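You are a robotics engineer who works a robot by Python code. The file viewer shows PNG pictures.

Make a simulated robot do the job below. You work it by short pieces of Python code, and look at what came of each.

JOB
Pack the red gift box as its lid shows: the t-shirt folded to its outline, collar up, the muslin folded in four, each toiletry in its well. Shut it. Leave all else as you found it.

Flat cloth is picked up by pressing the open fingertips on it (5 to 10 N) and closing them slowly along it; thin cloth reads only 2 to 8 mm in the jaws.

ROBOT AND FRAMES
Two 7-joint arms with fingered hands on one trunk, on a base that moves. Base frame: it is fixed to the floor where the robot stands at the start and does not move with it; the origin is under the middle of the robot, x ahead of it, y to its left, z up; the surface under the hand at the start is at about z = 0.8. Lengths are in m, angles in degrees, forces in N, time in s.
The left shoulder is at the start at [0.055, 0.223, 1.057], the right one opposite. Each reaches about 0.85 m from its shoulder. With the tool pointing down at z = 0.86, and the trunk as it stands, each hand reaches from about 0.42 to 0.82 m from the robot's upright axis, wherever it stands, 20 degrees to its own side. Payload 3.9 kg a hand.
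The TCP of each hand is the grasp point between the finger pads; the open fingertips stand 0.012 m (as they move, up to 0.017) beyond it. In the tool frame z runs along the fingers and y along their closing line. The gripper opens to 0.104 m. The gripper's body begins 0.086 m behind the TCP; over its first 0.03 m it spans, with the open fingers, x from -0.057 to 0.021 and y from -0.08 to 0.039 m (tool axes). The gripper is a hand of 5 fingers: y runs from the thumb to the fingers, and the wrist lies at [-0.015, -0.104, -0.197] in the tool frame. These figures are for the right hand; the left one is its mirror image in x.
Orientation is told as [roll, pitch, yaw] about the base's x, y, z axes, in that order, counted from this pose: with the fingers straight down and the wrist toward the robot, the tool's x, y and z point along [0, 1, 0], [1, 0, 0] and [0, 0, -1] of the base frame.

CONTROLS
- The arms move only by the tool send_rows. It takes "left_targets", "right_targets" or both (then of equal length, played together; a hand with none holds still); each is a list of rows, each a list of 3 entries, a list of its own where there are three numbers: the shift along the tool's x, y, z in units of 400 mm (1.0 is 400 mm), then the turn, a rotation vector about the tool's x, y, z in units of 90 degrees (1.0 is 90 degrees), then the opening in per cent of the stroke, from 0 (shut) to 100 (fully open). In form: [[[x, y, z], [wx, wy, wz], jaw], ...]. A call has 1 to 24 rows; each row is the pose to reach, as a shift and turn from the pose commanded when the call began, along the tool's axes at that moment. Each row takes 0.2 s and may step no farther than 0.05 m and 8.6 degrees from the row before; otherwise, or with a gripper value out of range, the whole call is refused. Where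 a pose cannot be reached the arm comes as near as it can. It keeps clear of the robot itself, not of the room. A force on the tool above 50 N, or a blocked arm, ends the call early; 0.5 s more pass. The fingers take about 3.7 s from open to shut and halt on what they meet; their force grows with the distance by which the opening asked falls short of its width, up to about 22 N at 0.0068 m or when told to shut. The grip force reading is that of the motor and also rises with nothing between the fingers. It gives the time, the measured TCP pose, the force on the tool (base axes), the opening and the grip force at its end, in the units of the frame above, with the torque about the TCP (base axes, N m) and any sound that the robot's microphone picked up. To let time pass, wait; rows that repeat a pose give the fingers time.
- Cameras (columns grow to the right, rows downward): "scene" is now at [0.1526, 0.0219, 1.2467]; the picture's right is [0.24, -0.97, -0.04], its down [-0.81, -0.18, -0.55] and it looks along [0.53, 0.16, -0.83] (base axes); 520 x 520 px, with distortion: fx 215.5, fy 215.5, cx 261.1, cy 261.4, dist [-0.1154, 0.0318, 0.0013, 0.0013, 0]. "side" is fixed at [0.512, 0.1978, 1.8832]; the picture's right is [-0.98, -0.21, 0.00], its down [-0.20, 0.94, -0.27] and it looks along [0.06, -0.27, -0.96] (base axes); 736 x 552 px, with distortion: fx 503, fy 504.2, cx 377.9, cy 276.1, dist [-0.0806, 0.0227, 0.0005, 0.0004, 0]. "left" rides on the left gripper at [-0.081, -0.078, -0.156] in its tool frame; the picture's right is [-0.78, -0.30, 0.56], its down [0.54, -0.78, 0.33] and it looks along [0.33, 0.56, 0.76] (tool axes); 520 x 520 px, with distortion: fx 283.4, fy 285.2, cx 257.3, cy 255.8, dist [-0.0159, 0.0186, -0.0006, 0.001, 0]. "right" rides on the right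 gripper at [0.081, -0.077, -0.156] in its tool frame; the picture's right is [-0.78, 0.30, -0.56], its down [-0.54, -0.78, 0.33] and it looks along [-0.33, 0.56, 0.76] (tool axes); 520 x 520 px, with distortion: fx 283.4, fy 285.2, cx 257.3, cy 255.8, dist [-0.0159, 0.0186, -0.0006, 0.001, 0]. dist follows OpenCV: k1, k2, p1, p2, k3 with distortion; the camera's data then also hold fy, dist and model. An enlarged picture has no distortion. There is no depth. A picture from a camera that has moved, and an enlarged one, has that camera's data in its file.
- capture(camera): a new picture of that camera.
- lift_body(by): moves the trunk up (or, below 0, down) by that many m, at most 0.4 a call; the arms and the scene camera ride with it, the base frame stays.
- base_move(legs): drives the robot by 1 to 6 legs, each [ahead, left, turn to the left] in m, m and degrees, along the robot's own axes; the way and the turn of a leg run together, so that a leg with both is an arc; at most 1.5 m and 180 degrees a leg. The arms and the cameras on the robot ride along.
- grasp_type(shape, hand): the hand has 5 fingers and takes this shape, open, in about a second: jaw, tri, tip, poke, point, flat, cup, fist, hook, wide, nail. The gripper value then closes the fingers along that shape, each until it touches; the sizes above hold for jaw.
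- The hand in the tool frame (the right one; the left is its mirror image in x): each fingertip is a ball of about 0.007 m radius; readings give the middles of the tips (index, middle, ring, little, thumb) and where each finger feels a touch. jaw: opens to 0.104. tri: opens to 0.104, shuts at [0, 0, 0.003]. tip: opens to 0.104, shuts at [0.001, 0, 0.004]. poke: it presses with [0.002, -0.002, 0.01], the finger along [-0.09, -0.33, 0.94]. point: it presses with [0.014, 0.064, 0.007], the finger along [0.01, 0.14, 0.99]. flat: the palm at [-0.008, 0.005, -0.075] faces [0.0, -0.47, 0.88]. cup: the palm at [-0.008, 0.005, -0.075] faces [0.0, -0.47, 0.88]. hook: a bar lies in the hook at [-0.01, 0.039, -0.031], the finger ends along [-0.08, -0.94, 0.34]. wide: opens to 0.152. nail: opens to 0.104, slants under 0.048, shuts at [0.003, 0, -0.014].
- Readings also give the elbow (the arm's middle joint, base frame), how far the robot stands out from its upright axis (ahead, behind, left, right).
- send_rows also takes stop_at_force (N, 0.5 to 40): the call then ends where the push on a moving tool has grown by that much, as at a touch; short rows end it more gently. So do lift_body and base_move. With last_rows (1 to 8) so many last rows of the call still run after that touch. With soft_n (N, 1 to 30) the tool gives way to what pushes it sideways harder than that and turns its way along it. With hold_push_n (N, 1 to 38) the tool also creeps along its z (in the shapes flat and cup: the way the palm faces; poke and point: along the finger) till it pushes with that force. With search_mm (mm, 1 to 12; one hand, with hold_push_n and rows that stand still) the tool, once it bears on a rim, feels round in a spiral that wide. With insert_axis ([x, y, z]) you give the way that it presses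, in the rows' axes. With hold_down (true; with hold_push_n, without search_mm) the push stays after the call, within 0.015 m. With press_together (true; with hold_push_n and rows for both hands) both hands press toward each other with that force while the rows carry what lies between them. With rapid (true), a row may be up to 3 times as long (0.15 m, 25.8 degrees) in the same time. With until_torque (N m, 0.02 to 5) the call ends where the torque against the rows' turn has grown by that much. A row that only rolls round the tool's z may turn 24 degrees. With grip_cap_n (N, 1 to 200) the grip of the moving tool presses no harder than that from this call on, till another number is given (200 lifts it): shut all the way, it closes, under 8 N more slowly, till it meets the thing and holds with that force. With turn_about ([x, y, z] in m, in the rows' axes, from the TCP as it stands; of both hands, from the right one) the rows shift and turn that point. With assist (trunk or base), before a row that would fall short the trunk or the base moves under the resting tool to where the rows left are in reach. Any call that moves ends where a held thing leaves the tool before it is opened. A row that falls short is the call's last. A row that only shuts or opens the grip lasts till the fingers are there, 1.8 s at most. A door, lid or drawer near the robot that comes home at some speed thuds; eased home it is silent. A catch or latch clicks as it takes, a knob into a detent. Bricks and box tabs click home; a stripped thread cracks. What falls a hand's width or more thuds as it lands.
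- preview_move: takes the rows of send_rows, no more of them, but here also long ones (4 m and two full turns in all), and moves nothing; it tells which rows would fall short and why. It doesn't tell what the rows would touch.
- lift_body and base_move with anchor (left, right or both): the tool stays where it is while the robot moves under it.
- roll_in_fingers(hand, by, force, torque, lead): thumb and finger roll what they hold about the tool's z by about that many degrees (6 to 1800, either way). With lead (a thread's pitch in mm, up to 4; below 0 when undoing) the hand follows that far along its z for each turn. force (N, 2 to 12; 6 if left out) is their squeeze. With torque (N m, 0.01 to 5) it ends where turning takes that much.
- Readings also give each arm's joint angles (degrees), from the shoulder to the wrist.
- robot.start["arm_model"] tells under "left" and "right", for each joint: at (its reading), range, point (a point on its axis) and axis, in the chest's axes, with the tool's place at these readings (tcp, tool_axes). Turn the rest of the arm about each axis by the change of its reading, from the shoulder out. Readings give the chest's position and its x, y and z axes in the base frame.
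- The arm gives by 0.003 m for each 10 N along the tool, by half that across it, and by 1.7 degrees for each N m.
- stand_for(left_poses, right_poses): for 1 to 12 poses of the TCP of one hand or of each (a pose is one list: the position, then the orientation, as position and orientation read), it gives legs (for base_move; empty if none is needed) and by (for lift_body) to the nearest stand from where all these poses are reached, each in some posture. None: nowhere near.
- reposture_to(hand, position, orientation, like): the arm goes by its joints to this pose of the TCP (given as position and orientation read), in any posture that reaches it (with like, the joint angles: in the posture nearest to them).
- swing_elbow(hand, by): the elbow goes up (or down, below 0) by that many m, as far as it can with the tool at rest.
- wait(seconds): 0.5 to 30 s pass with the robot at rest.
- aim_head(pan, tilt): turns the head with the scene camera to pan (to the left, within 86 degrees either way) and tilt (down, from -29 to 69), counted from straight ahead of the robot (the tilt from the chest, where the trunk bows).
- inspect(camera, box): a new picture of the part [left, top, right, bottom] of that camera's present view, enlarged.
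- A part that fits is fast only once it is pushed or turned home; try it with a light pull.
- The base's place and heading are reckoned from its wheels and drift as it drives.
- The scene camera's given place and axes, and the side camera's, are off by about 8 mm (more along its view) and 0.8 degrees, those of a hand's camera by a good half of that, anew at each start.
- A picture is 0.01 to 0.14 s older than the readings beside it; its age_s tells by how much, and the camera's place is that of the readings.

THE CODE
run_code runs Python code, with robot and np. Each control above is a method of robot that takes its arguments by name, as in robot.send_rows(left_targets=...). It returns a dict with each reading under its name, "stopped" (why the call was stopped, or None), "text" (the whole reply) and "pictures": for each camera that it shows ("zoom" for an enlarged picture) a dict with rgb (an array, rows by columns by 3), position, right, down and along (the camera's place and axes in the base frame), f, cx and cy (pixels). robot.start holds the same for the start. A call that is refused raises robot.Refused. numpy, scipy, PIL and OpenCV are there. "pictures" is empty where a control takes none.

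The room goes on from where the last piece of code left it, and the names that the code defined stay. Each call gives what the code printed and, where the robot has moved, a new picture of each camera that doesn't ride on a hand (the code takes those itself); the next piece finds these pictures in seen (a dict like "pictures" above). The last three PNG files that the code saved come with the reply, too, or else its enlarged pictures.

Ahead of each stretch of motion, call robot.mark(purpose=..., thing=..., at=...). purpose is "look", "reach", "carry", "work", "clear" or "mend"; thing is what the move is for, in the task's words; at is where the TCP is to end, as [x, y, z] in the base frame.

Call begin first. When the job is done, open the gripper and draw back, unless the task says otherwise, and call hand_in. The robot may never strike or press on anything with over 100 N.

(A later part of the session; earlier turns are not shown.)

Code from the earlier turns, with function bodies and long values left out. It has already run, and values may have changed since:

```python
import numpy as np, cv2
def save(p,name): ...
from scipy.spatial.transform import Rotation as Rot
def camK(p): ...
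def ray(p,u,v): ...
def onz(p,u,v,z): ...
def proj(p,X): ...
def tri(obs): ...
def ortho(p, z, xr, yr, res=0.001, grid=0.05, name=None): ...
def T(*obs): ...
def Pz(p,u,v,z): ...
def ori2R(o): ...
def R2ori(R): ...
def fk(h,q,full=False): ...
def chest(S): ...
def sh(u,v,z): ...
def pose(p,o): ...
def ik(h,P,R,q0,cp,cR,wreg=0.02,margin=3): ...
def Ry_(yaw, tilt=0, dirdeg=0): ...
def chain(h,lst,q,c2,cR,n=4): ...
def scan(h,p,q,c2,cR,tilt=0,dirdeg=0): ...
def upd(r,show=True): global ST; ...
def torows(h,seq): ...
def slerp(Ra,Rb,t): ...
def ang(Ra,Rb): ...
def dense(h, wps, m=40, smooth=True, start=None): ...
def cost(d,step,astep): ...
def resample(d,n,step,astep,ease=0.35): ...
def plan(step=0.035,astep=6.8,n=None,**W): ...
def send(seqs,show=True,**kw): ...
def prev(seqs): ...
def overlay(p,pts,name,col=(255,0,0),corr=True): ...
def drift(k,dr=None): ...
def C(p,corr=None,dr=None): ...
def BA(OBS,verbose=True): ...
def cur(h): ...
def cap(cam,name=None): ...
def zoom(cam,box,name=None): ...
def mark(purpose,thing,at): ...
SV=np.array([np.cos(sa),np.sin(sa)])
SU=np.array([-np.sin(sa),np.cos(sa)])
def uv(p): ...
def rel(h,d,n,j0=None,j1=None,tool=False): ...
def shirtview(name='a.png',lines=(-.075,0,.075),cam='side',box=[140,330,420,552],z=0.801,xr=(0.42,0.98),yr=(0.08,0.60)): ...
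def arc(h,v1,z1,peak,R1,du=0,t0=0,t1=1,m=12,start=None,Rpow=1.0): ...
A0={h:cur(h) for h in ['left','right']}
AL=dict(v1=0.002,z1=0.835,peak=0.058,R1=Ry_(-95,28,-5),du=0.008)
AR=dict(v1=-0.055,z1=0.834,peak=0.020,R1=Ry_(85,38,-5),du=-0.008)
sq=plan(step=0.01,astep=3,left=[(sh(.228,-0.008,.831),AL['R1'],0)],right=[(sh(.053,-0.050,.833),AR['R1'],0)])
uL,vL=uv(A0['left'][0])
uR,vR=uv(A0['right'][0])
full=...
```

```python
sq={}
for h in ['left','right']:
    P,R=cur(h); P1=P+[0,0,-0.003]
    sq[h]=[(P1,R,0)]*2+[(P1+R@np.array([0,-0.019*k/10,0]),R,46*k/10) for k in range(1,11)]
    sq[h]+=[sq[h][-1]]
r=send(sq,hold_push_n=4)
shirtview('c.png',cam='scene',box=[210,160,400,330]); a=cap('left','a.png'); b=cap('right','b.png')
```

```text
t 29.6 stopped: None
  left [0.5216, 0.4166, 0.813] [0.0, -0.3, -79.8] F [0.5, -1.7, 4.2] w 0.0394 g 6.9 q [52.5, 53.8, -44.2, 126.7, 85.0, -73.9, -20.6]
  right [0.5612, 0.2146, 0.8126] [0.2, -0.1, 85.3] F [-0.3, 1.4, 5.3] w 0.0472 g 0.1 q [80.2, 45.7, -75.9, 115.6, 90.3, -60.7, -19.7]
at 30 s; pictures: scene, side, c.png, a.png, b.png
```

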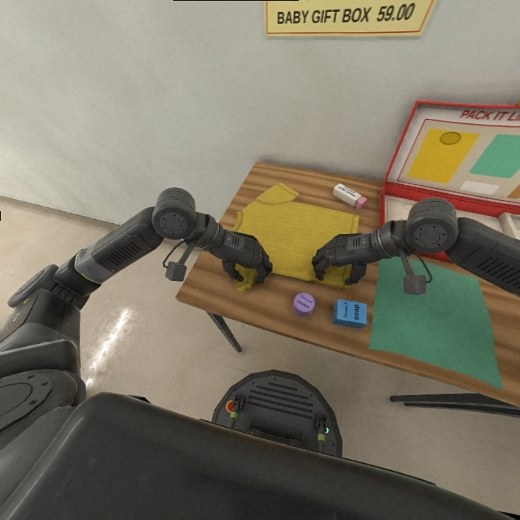

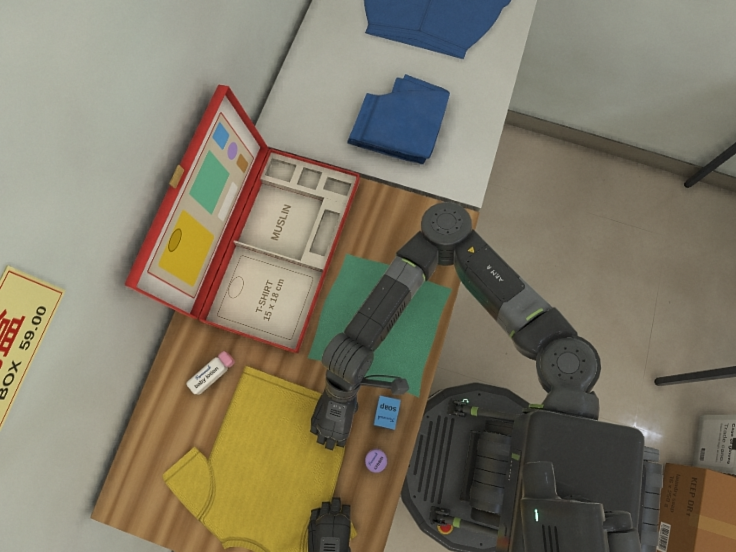

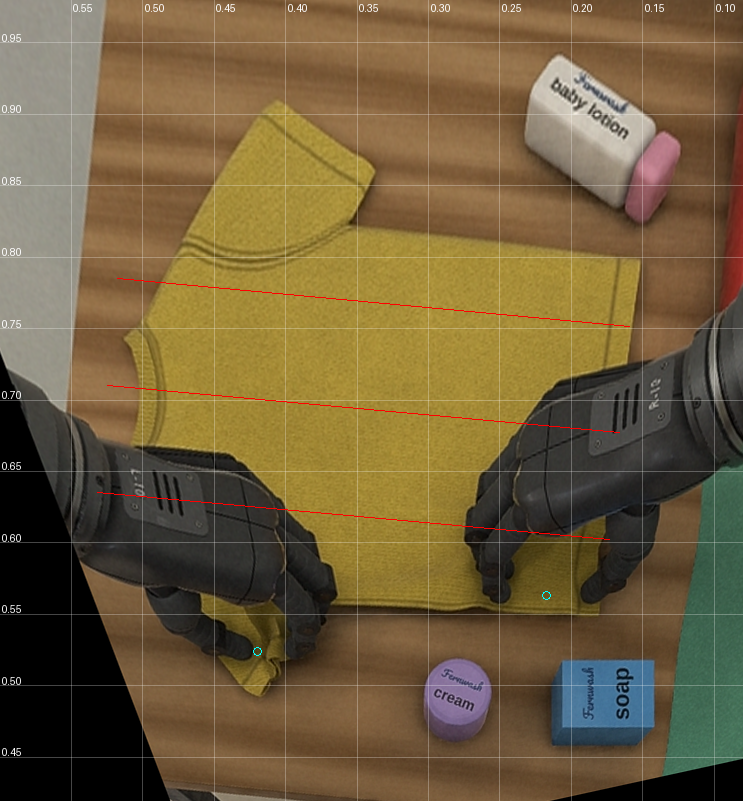

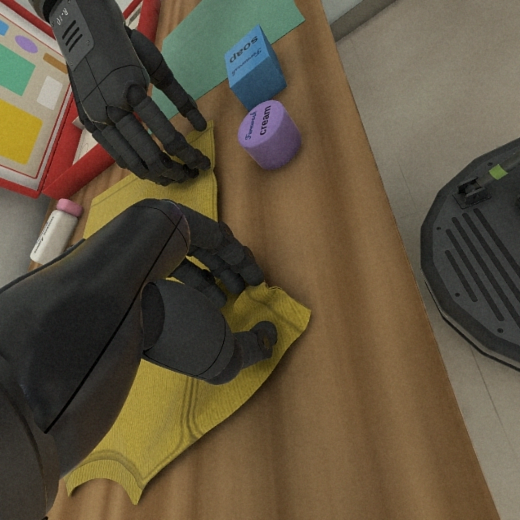

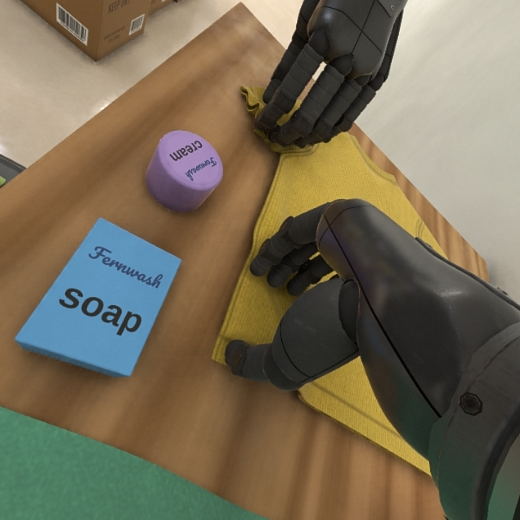

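```python
PL=cur('left')[0]; PR=cur('right')[0]
sq=plan(left=[(PL+[0,0,.02],Ry_(-80),40),(np.array([0.525,0.425,0.85]),Ry_(-25),16)],right=[(PR+[0,0,.02],Ry_(85),40),(sh(.02,-.110,.83),Ry_(5),16)])
prev(sq)
```

```text
every row is in reach
left fingertips at the last pose, as now bent (base frame): [[0.542, 0.407, 0.844], [0.552, 0.421, 0.844], [0.555, 0.437, 0.849], [0.563, 0.45, 0.861], [0.507, 0.429, 0.846]]
right fingertips at the last pose, as now bent (base frame): [[0.597, 0.202, 0.824], [0.599, 0.185, 0.824], [0.6, 0.169, 0.828], [0.604, 0.154, 0.84], [0.535, 0.191, 0.825]]
at 30 s; pictures: scene, side
```

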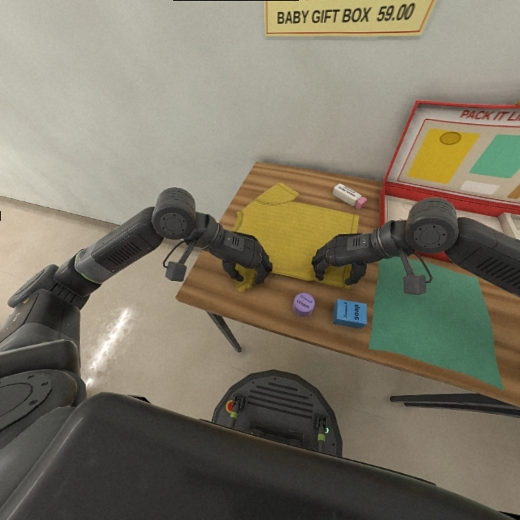

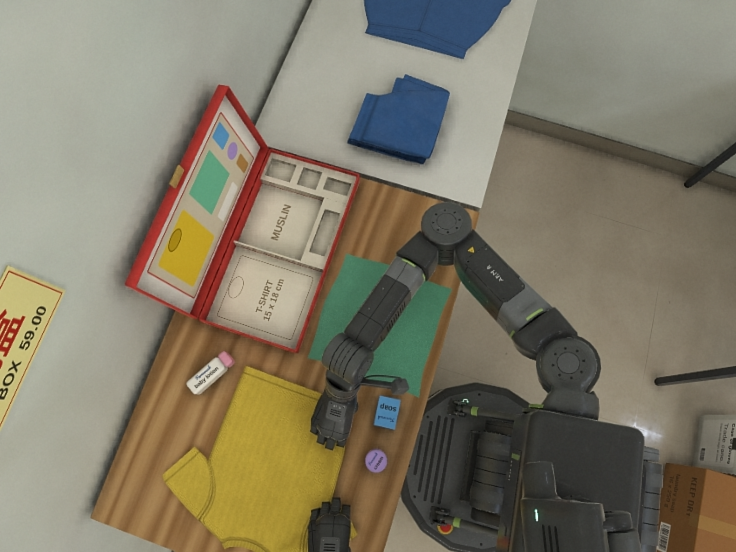

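```python
mark('reach','t-shirt',[0.525,0.425,0.85])
r=send(sq)
shirtview('c.png',cam='scene',box=[210,160,400,330]); a=cap('left','a.png'); b=cap('right','b.png')
```

```text
t 33.6 stopped: None
  left [0.524, 0.4219, 0.8484] [0.2, 0.4, -25.1] F [0.3, -0.1, -0.1] w 0.0168 g 0.0 q [56.0, 49.6, -44.7, 143.9, 51.3, -93.6, 47.7]
  right [0.5669, 0.1933, 0.8286] [0.3, -0.3, 4.9] F [-0.3, 0.0, -0.1] w 0.0187 g 0.0 q [79.5, 38.2, -76.6, 134.3, 41.7, -97.9, 82.2]
at 34 s; pictures: scene, side, c.png, a.png, b.png
```

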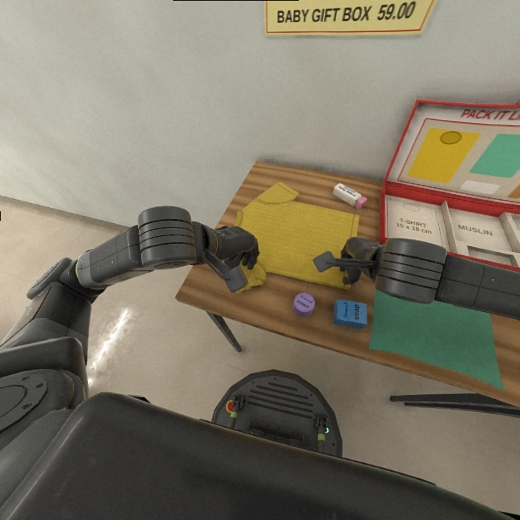

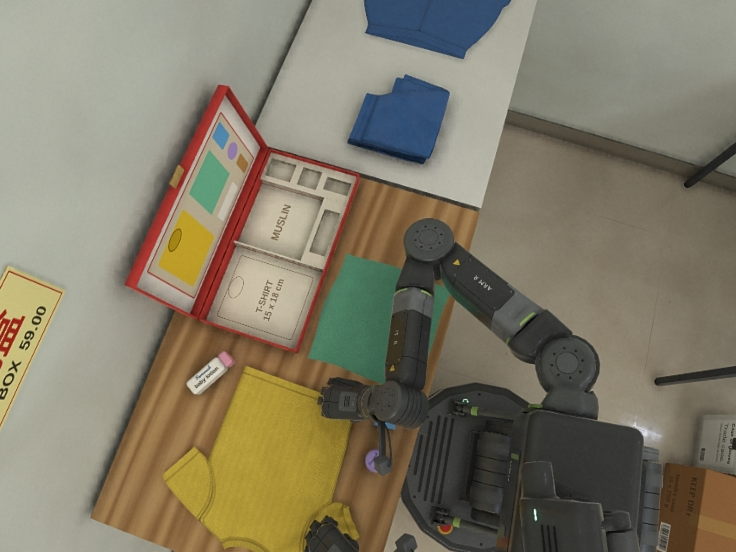

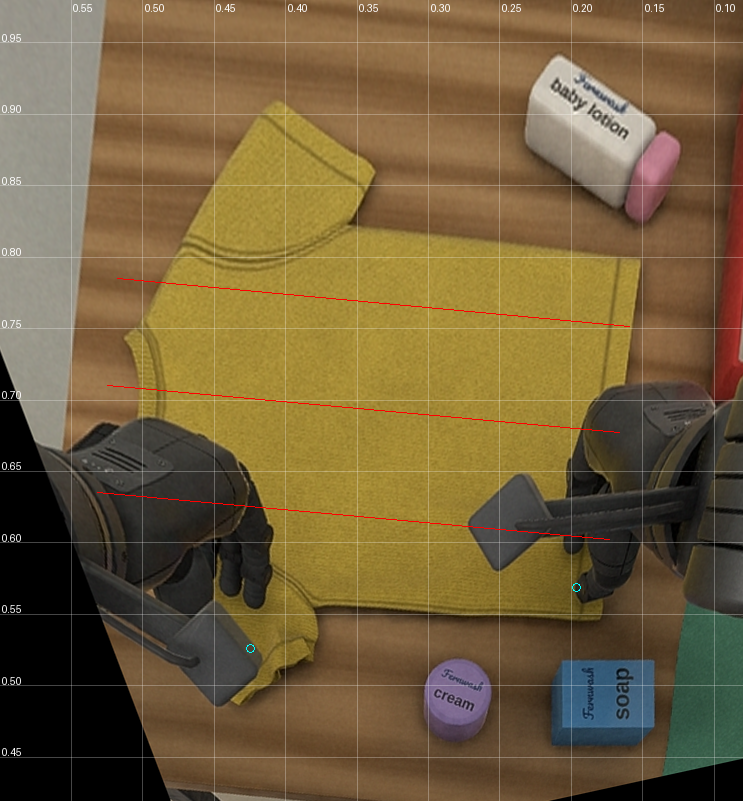

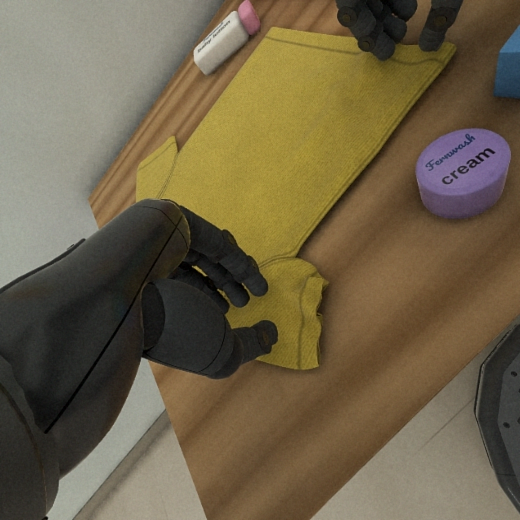

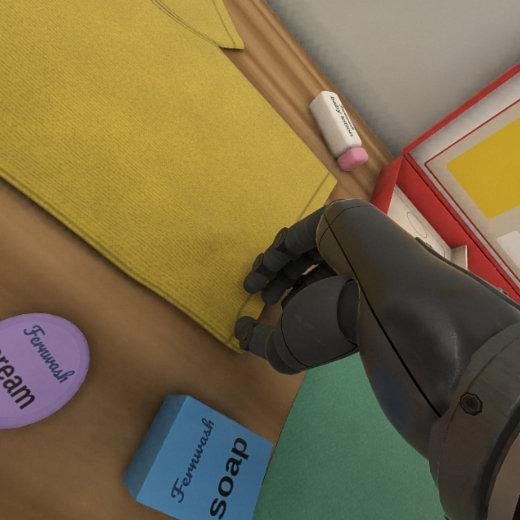

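```python
for px in [(318,368),(321,340),(321,300),(320,265),(297,257),(456,45)]:
    P=Pz(a,*px,0.802); print(px,P,uv(P))
P=Pz(b,240,352,0.801); print(P,uv(P))
zoom('left',[230,230,380,390],'a.png')
for yaw in [-25,-15,-5]:
    prev(plan(left=[(np.array([0.510,0.418,0.813]),Ry_(yaw),16)]))
```

```text
(318, 368) [0.4867 0.4334 0.802 ] [ 0.2483 -0.2142]
(321, 340) [0.4967 0.4174 0.802 ] [ 0.2332 -0.2027]
(321, 300) [0.5146 0.3949 0.802 ] [ 0.2125 -0.1828]
(320, 265) [0.5324 0.3739 0.802 ] [ 0.1932 -0.1631]
(297, 257) [0.5541 0.3791 0.802 ] [ 0.2004 -0.1421]
(456, 45) [0.549 0.178 0.802] [-0.0003 -0.1285]
[0.5471 0.1792 0.801 ] [ 0.0008 -0.1305]
left hand would fall short: row 1, 2 (row 1: joint 4 at its end (1 is at the shoulder); short by 0.02 m and 0.0 degrees; the last pose is in reach with the trunk moved by 0.05 m; with assist the robot looks for a place from which the rows are in reach)
left fingertips at the last pose, as now bent (base frame): [[0.518, 0.403, 0.809], [0.526, 0.418, 0.81], [0.532, 0.433, 0.813], [0.541, 0.447, 0.825], [0.492, 0.422, 0.81]]
left hand would fall short: row 1, 2 (row 1: joint 4 at its end (1 is at the shoulder); short by 0.02 m and 5.0 degrees; the last pose is in reach with the trunk moved by 0.05 m; with assist the robot looks for a place from which the rows are in reach)
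left fingertips at the last pose, as now bent (base frame): [[0.52, 0.405, 0.809], [0.525, 0.422, 0.81], [0.529, 0.437, 0.813], [0.535, 0.452, 0.825], [0.491, 0.419, 0.81]]
left hand would fall short: row 1, 2, 3 (row 1: joint 4 at its end (1 is at the shoulder); short by 0.013 m and 6.0 degrees; the last pose is in reach with the trunk moved by 0.05 m; with assist the robot looks for a place from which the rows are in reach)
left fingertips at the last pose, as now bent (base frame): [[0.521, 0.408, 0.809], [0.523, 0.425, 0.81], [0.525, 0.441, 0.813], [0.528, 0.456, 0.825], [0.491, 0.416, 0.81]]
at 34 s; pictures: scene, side, a.png
```

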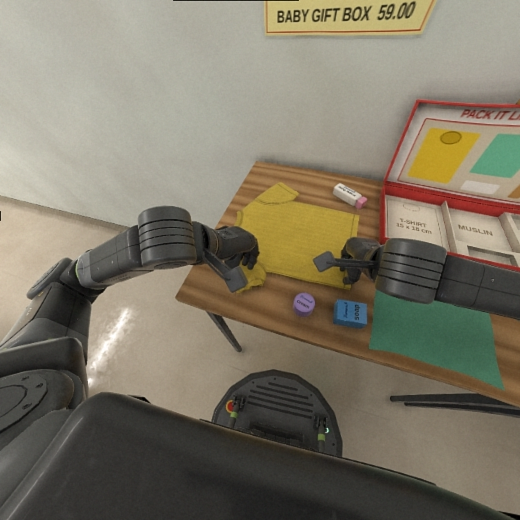

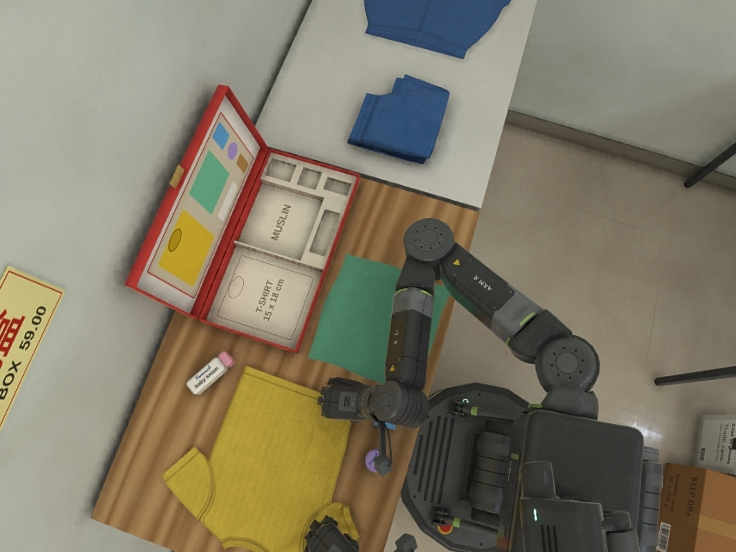

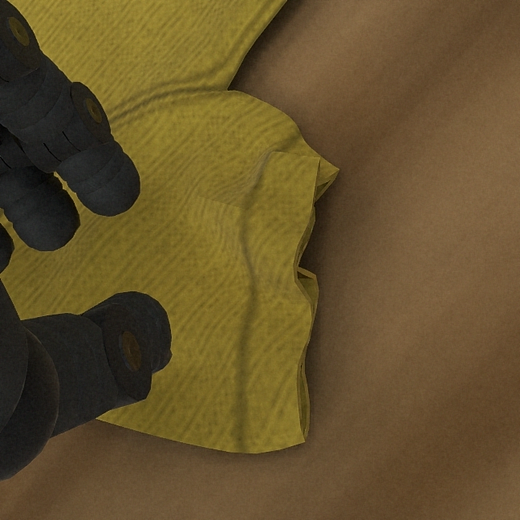

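```python
pl=np.array([0.511,0.421,0.816]); pr=sh(.019,-.1115,.816)
sq=plan(step=0.012,astep=4,left=[(pl+[0,0,.012],Ry_(-38),17),(pl,Ry_(-38),17)],right=[(pr+[0,0,.006],Ry_(0),17),(pr,Ry_(0),17)])
pv=prev(sq)
if 'every row' in pv['text']:
    r=send(sq)
    sq={h:rel(h,[0,0,-0.004],2) for h in ['left','right']}
    for h in sq: sq[h]+=[sq[h][-1]]*3
    r=send(sq,hold_push_n=6)
    a=cap('left','a.png'); b=cap('right','b.png'); print(r['left_wrist_torque'],r['right_wrist_torque'])
```

```text
every row is in reach
left fingertips at the last pose, as now bent (base frame): [[0.516, 0.404, 0.812], [0.527, 0.417, 0.813], [0.537, 0.43, 0.816], [0.548, 0.441, 0.828], [0.495, 0.428, 0.813]]
right fingertips at the last pose, as now bent (base frame): [[0.582, 0.199, 0.811], [0.582, 0.182, 0.812], [0.582, 0.166, 0.816], [0.584, 0.15, 0.828], [0.55, 0.193, 0.813]]
t 34.9 stopped: None
  left [0.5074, 0.418, 0.816] [0.1, -0.2, -37.5] F [0.1, -0.3, 0.2] w 0.0168 g 0.0 q [48.7, 54.9, -45.5, 144.0, 51.7, -80.5, 35.0]
  right [0.5658, 0.1929, 0.8158] [-0.2, 0.3, 0.1] F [-0.2, -0.1, 0.2] w 0.0195 g 0.0 q [78.0, 36.3, -77.8, 133.3, 39.5, -101.5, 86.6]
t 36.5 stopped: None
  left [0.5079, 0.4177, 0.8128] [0.2, -0.4, -37.5] F [-0.6, -0.3, 6.9] w 0.0187 g 0.0 q [48.0, 54.9, -45.7, 143.8, 50.8, -79.8, 34.7]
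  right [0.5661, 0.1924, 0.8114] [-0.2, 0.0, 0.2] F [0.6, -0.4, 4.5] w 0.0152 g 1.1 q [77.3, 36.4, -78.3, 133.2, 38.4, -100.9, 86.4]
[0.0, 0.04, -0.01] [-0.01, -0.08, -0.01]
at 37 s; pictures: scene, side, a.png, b.png
```

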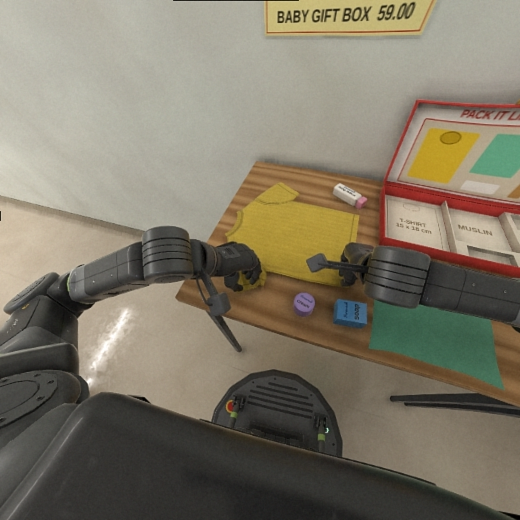

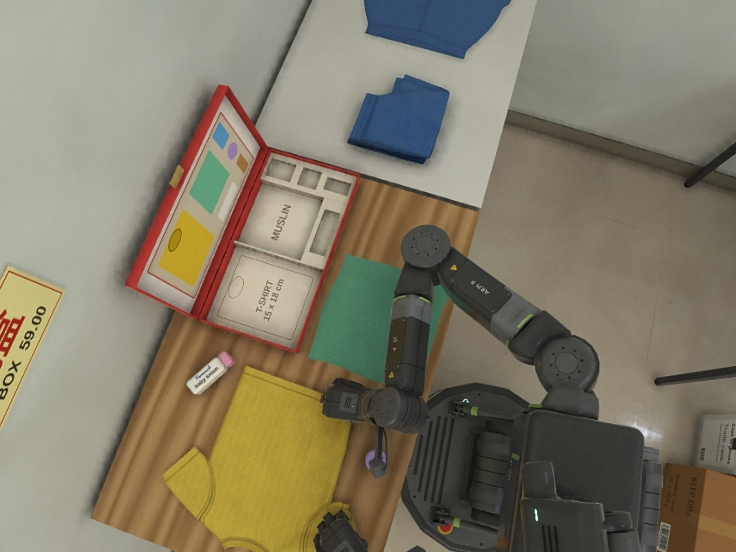

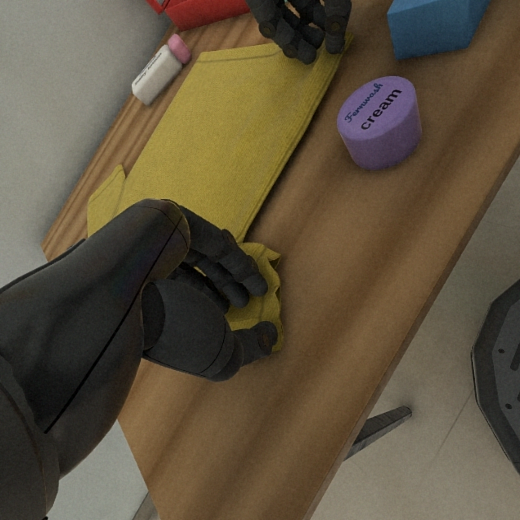

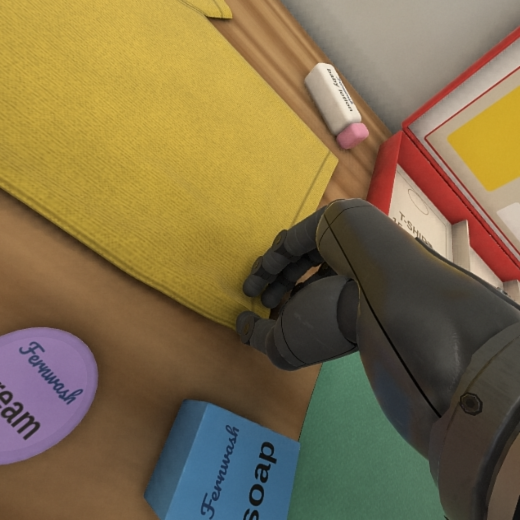

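```python
def lean(R,deg): return R@Rot.from_rotvec([np.radians(deg),0,0]).as_matrix()
# test sign: thumb lower
P,R=cur('right'); Rn=lean(R,-3); print((Rn@np.array([0,-.015,0]))[2])
mark('work','t-shirt',cur('left')[0])
sq={}
for h,dg in [('left',-1.0),('right',-3.5)]:
    P,R=cur(h); Rn=lean(R,dg)
    sq[h]=[(P,Rn,17)]*3+[(P+R@np.array([0,0.003*k/6,0]),Rn,17*(1-k/6)) for k in range(1,7)]
    sq[h]+=[sq[h][-1]]*3
r=send(sq,hold_push_n=7)
zoom('left',[200,230,360,390],'a.png'); zoom('right',[170,230,330,390],'b.png')
```

```text
-0.000785034560915828
t 40.8 stopped: None
  left [0.51, 0.4158, 0.8119] [0.2, -1.4, -37.6] F [1.1, 0.5, 7.2] w 0.0016 g 22.1 q [47.4, 54.9, -45.7, 143.6, 49.8, -78.8, 34.5]
  right [0.5685, 0.1927, 0.8109] [0.0, -3.8, 0.2] F [-1.1, -1.6, 8.2] w 0.0039 g 22.0 q [76.5, 36.7, -79.8, 134.7, 33.0, -100.8, 87.4]
at 41 s; pictures: scene, side, a.png, b.png
```

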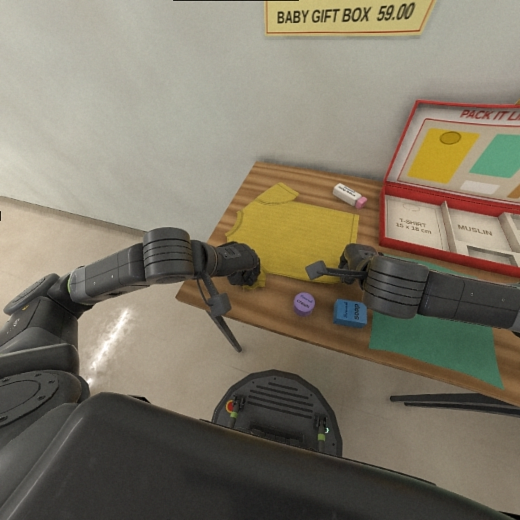

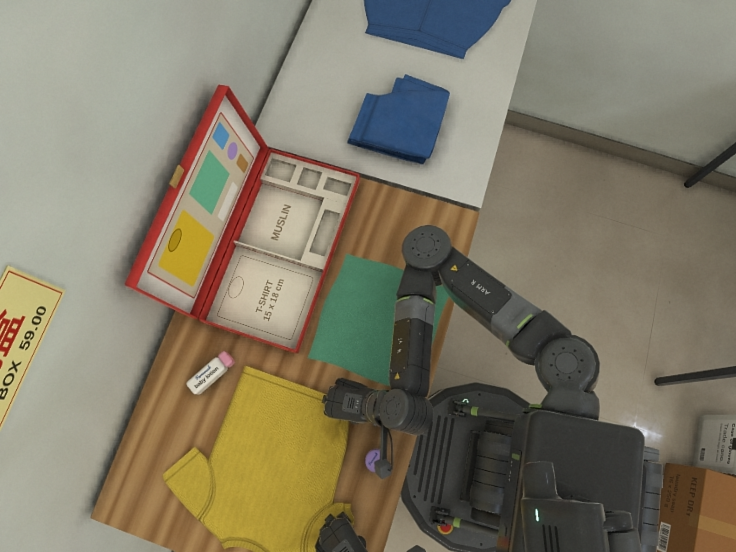

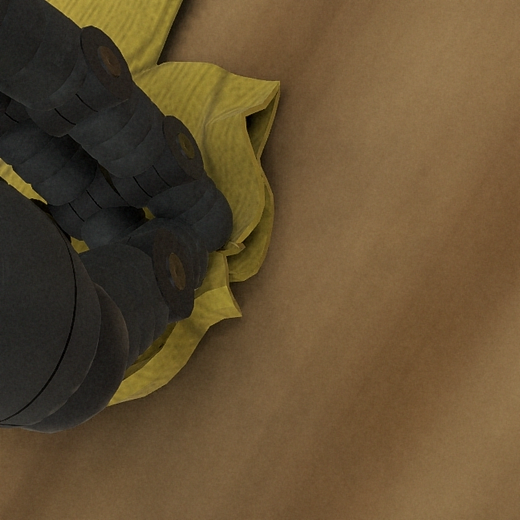

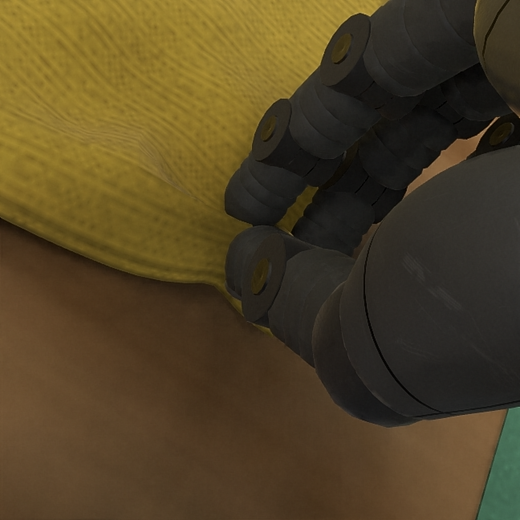

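```python
print(uv(cur('left')[0]),uv(cur('right')[0]))
AL=dict(v1=0.008,z1=0.822,peak=0.062,R1=Ry_(-15,30,-5),du=0.245-uv(cur('left')[0])[0]); AR=dict(v1=-0.056,z1=0.820,peak=0.016,R1=Ry_(0,35,-5),du=0.0)
full={'left':arc('left',**AL,m=18),'right':arc('right',**AR,m=18)}
pv=prev(full)
if 'every row' in pv['text']:
    mark('work','t-shirt',full['left'][-1][0])
    r=send({h:s[:9] for h,s in full.items()})
    a=cap('left','a.png'); b=cap('right','b.png'); shirtview('c.png')
```

```text
[ 0.2361 -0.1875] [ 0.0192 -0.1089]
every row is in reach
left fingertips at the last pose, as now bent (base frame): [[0.708, 0.4, 0.813], [0.711, 0.417, 0.813], [0.714, 0.432, 0.814], [0.725, 0.446, 0.822], [0.707, 0.408, 0.818]]
right fingertips at the last pose, as now bent (base frame): [[0.627, 0.195, 0.807], [0.626, 0.177, 0.809], [0.625, 0.161, 0.812], [0.633, 0.145, 0.82], [0.618, 0.189, 0.817]]
t 43.2 stopped: None
  left [0.6078, 0.4115, 0.8754] [-4.1, 14.1, -26.9] F [-0.1, -0.5, -0.3] w 0.0012 g 21.7 q [70.5, 37.3, -46.6, 115.0, 66.2, -100.5, 36.0]
  right [0.5953, 0.1906, 0.8281] [1.2, 16.0, 0.4] F [-0.4, 0.1, -0.1] w 0.0012 g 22.3 q [80.4, 34.7, -70.0, 117.5, 59.4, -99.0, 75.0]
at 43 s; pictures: scene, side, a.png, b.png, c.png
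```

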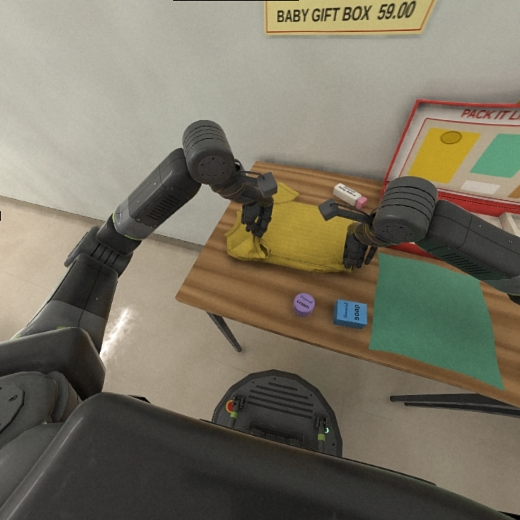

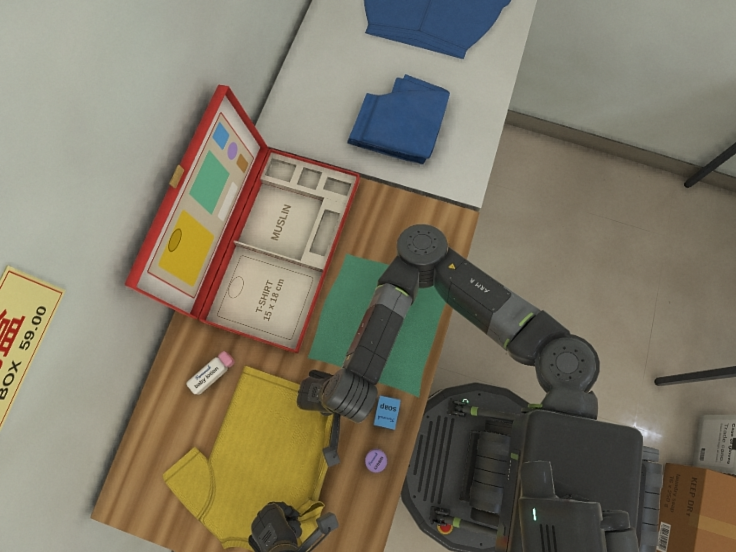

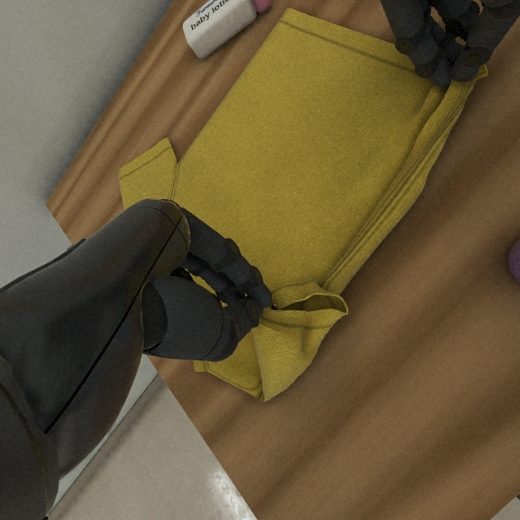

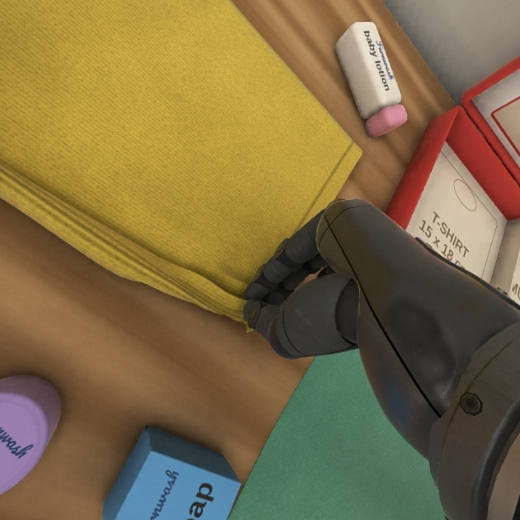

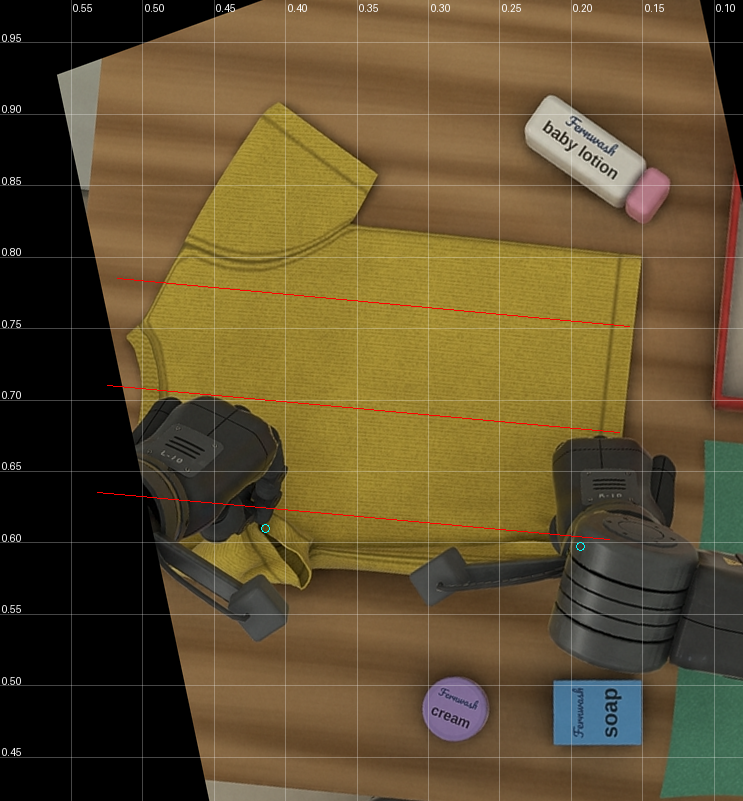

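```python
rest={h:[(p+[0,0,0.004*(i+1)/9],R,j) for i,(p,R,j) in enumerate(s[9:])] for h,s in full.items()}
r=send(rest)
a=cap('left','a.png'); b=cap('right','b.png'); shirtview('c.png',lines=(-.086,-.011,.064),cam='scene',box=[210,160,400,330])
```

```text
t 45.7 stopped: None
  left [0.7057, 0.4066, 0.8257] [-5.8, 29.3, -16.5] F [-0.5, -0.2, -0.2] w 0.0012 g 22.6 q [77.0, 22.9, -53.2, 76.6, 63.0, -101.1, 28.5]
  right [0.6213, 0.1871, 0.8234] [3.4, 34.8, 1.2] F [-0.4, 0.1, 0.2] w 0.0012 g 21.7 q [81.6, 29.7, -68.0, 95.5, 75.1, -100.5, 62.1]
at 46 s; pictures: scene, side, a.png, b.png, c.png
```

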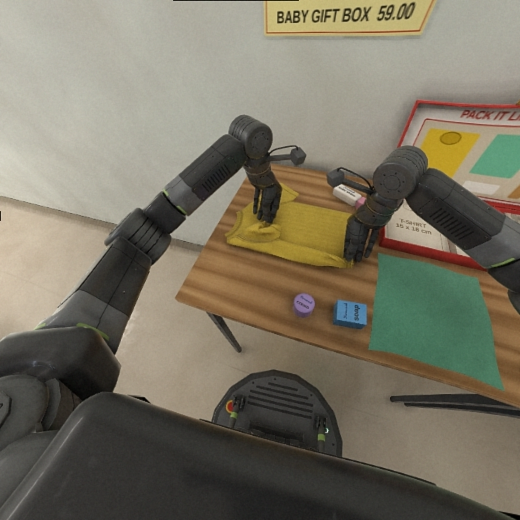

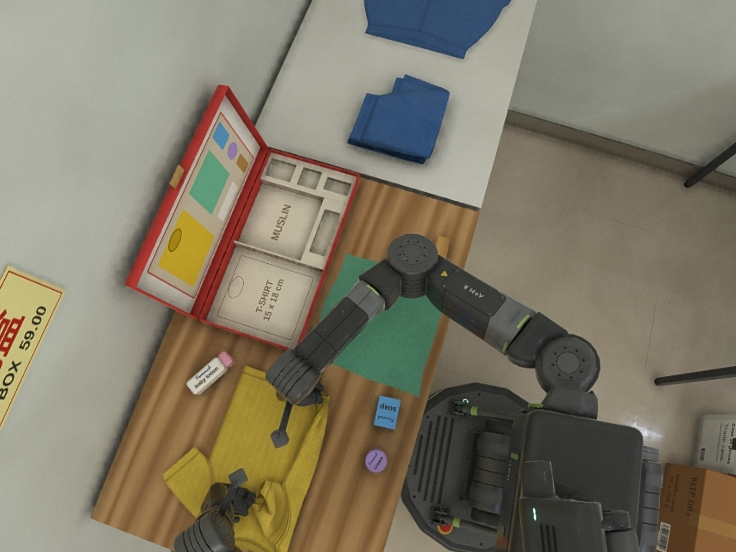

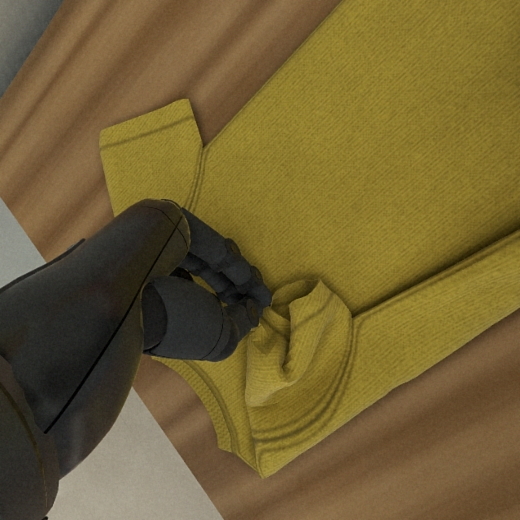

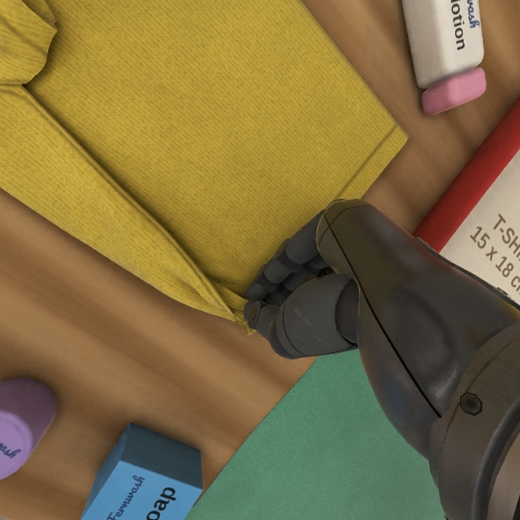

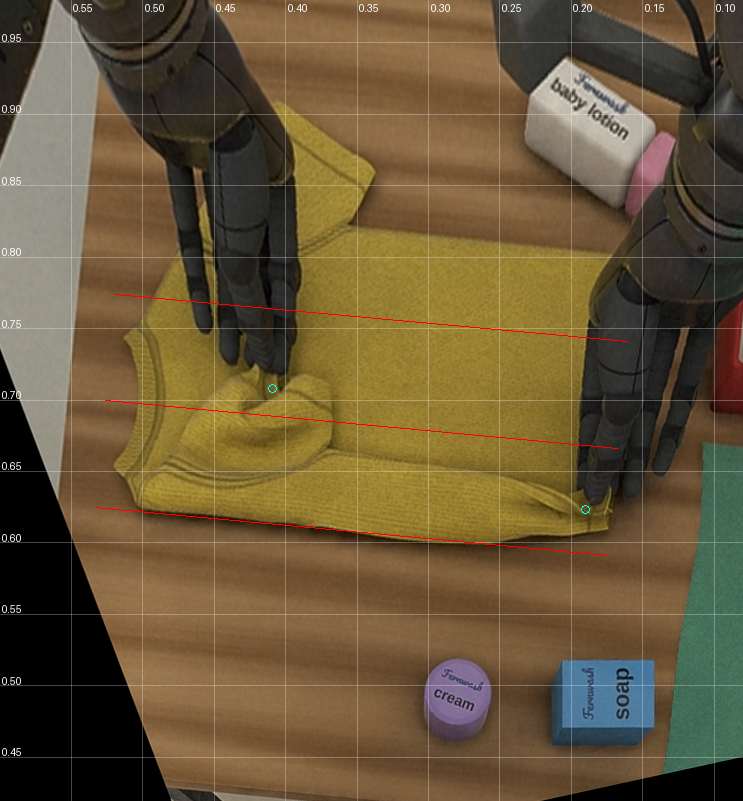

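```python
PL,RL=cur('left'); PR,RR=cur('right'); v3=np.r_[SV,0]; u3=np.r_[SU,0]
sq={'left':[(PL+v3*.006,RL,0),(PL+v3*.012+[0,0,-.001],RL,0)],'right':[(PR+[0,0,-.001],RR,0),(PR+[0,0,-.002],RR,0)]}
for h in sq:
    P,R,_=sq[h][-1]; sq[h]+=[(P,R,22),(P,R,22)]
r=send(sq)
mark('clear','t-shirt',PL+v3*.05+[0,0,.04])
PL,RL=cur('left'); PR,RR=cur('right')
sq=plan(step=0.02,left=[(PL+v3*.02+[0,0,.015],RL,22),(PL+v3*.06+[0,0,.05],Ry_(-20,15,-5),20)],right=[(PR+v3*.02+[0,0,.015],RR,22),(PR+v3*.06+[0,0,.05],Ry_(0,15,-5),20)])
r=send(sq)
a=cap('left','a.png'); b=cap('right','b.png'); shirtview('c.png',lines=(-.086,-.011,.064),cam='scene',box=[210,160,400,330])
```

```text
t 47.8 stopped: None
  left [0.7176, 0.4053, 0.825] [-5.8, 29.2, -16.5] F [-0.3, 0.1, 0.0] w 0.0238 g 0.2 q [78.0, 21.3, -53.5, 72.6, 62.4, -100.1, 26.6]
  right [0.6213, 0.1867, 0.8232] [3.4, 34.7, 1.1] F [-1.8, -0.5, 6.0] w 0.0218 g 0.0 q [81.6, 29.7, -68.0, 95.5, 74.9, -100.5, 62.0]
t 49.8 stopped: None
  left [0.7775, 0.4007, 0.8743] [-4.2, 14.8, -20.7] F [0.0, -0.1, -0.2] w 0.0218 g 0.0 q [82.5, 20.5, -51.3, 69.9, 58.8, -91.0, 18.2]
  right [0.6811, 0.1817, 0.8713] [1.7, 15.0, 0.4] F [-0.3, -0.2, 0.1] w 0.0207 g 0.0 q [86.7, 30.9, -67.6, 99.5, 62.3, -96.0, 61.9]
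at 50 s; pictures: scene, side, a.png, b.png, c.png
```

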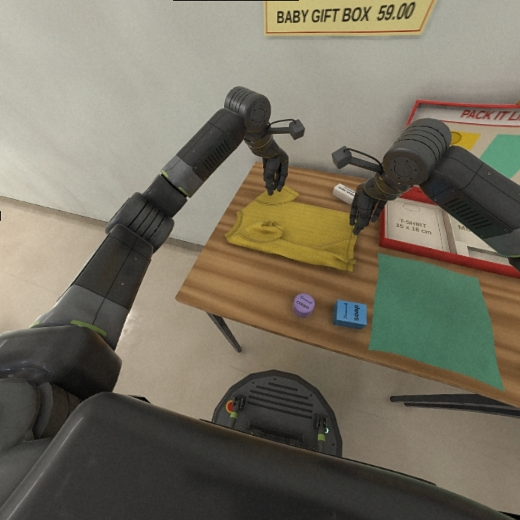

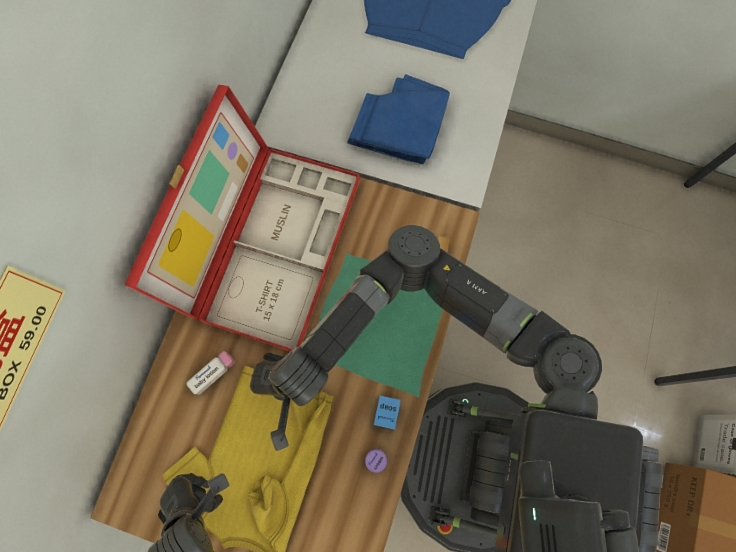

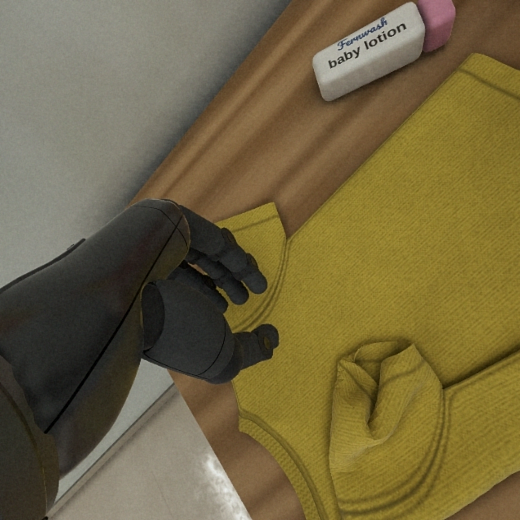

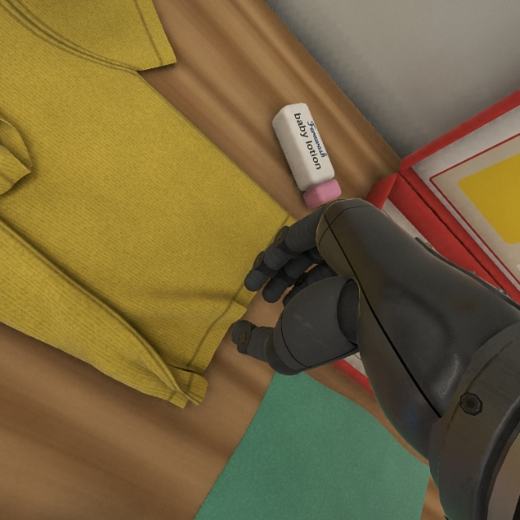

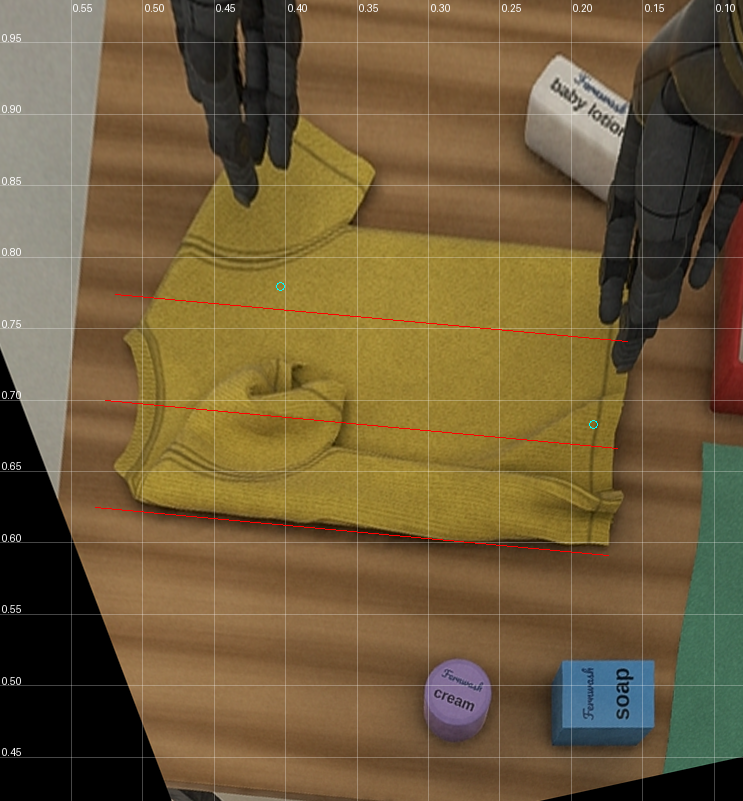

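```python
for px in [(275,202),(290,238),(471,53)]:
    P=Pz(a,*px,0.802); print(px,P,uv(P))
for px in [(176,63),(136,70),(291,216)]:
    P=Pz(b,*px,0.802); print(px,P,uv(P))
pl=np.array([0.870,0.392,0.818]); pr=sh(.020,.102,.818)
RLf=lean(Ry_(-36),-1); RRf=lean(Ry_(0),-1)
sq=plan(step=0.025,left=[(pl+[0,0,.025],RLf,22),(pl,RLf,22)],right=[(pr+[0,0,.025],RRf,19),(pr,RRf,19)])
pv=prev(sq)
```

```text
(275, 202) [0.8564 0.3354 0.802 ] [0.1849 0.163 ]
(290, 238) [0.821  0.3529 0.802 ] [0.199  0.1262]
(471, 53) [0.8001 0.153  0.802 ] [-0.002   0.1239]
(176, 63) [0.8535 0.3329 0.802 ] [0.1821 0.1603]
(136, 70) [0.8197 0.3523 0.802 ] [0.1983 0.1249]
(291, 216) [0.7985 0.1613 0.802 ] [0.0061 0.1214]
every row is in reach
left fingertips at the last pose, as now bent (base frame): [[0.878, 0.374, 0.815], [0.889, 0.387, 0.815], [0.899, 0.401, 0.819], [0.909, 0.412, 0.831], [0.853, 0.4, 0.815]]
right fingertips at the last pose, as now bent (base frame): [[0.796, 0.18, 0.814], [0.797, 0.163, 0.814], [0.796, 0.146, 0.818], [0.799, 0.132, 0.83], [0.76, 0.174, 0.814]]
at 50 s; pictures: scene, side
```

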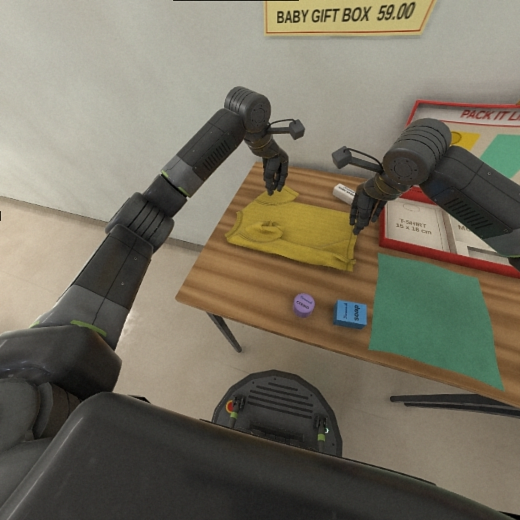

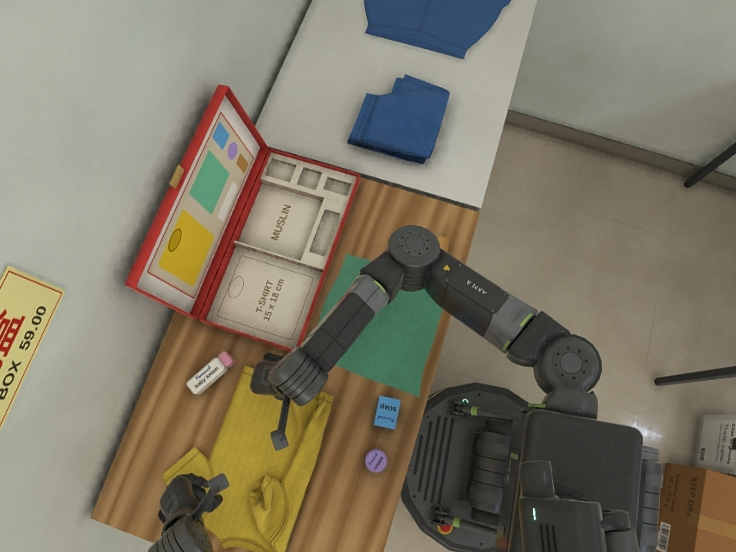

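```python
pl=np.array([0.868,0.391,0.818]); pr=sh(.019,.1035,.818)
sq=plan(step=0.025,left=[(pl+[0,0,.025],RLf,22),(pl,RLf,22)],right=[(pr+[0,0,.025],RRf,17),(pr,RRf,17)])
mark('reach','t-shirt',pl)
r=send(sq)
sq={h:rel(h,[0,0,-0.006],2) for h in ['left','right']}
for h in sq: sq[h]+=[sq[h][-1]]*3
r=send(sq,hold_push_n=6); print(r['left_wrist_torque'],r['right_wrist_torque'])
zoom('left',[160,200,380,420],'a.png'); zoom('right',[150,200,370,420],'b.png')
```

```text
t 51.5 stopped: None
  left [0.866, 0.3887, 0.8187] [0.0, -1.1, -35.8] F [0.4, 0.2, -0.3] w 0.0222 g 0.0 q [79.2, 15.1, -49.2, 51.7, 59.6, -65.5, -11.9]
  right [0.7797, 0.1729, 0.8172] [0.0, -0.9, 0.2] F [-0.4, -0.1, 0.0] w 0.0175 g 0.0 q [82.5, 29.0, -73.2, 89.1, 43.2, -77.2, 58.4]
t 53.1 stopped: None
  left [0.8664, 0.3882, 0.8134] [0.0, -1.2, -35.8] F [-0.6, 0.0, 7.9] w 0.0215 g 0.1 q [78.9, 14.5, -49.1, 50.5, 59.5, -64.7, -12.6]
  right [0.7792, 0.1733, 0.8125] [0.1, -0.8, 0.1] F [-1.2, 0.1, 5.0] w 0.0187 g 0.0 q [81.9, 28.7, -73.2, 88.4, 42.9, -76.6, 58.3]
[0.08, 0.09, 0.01] [-0.01, 0.1, -0.01]
at 53 s; pictures: scene, side, a.png, b.png
```

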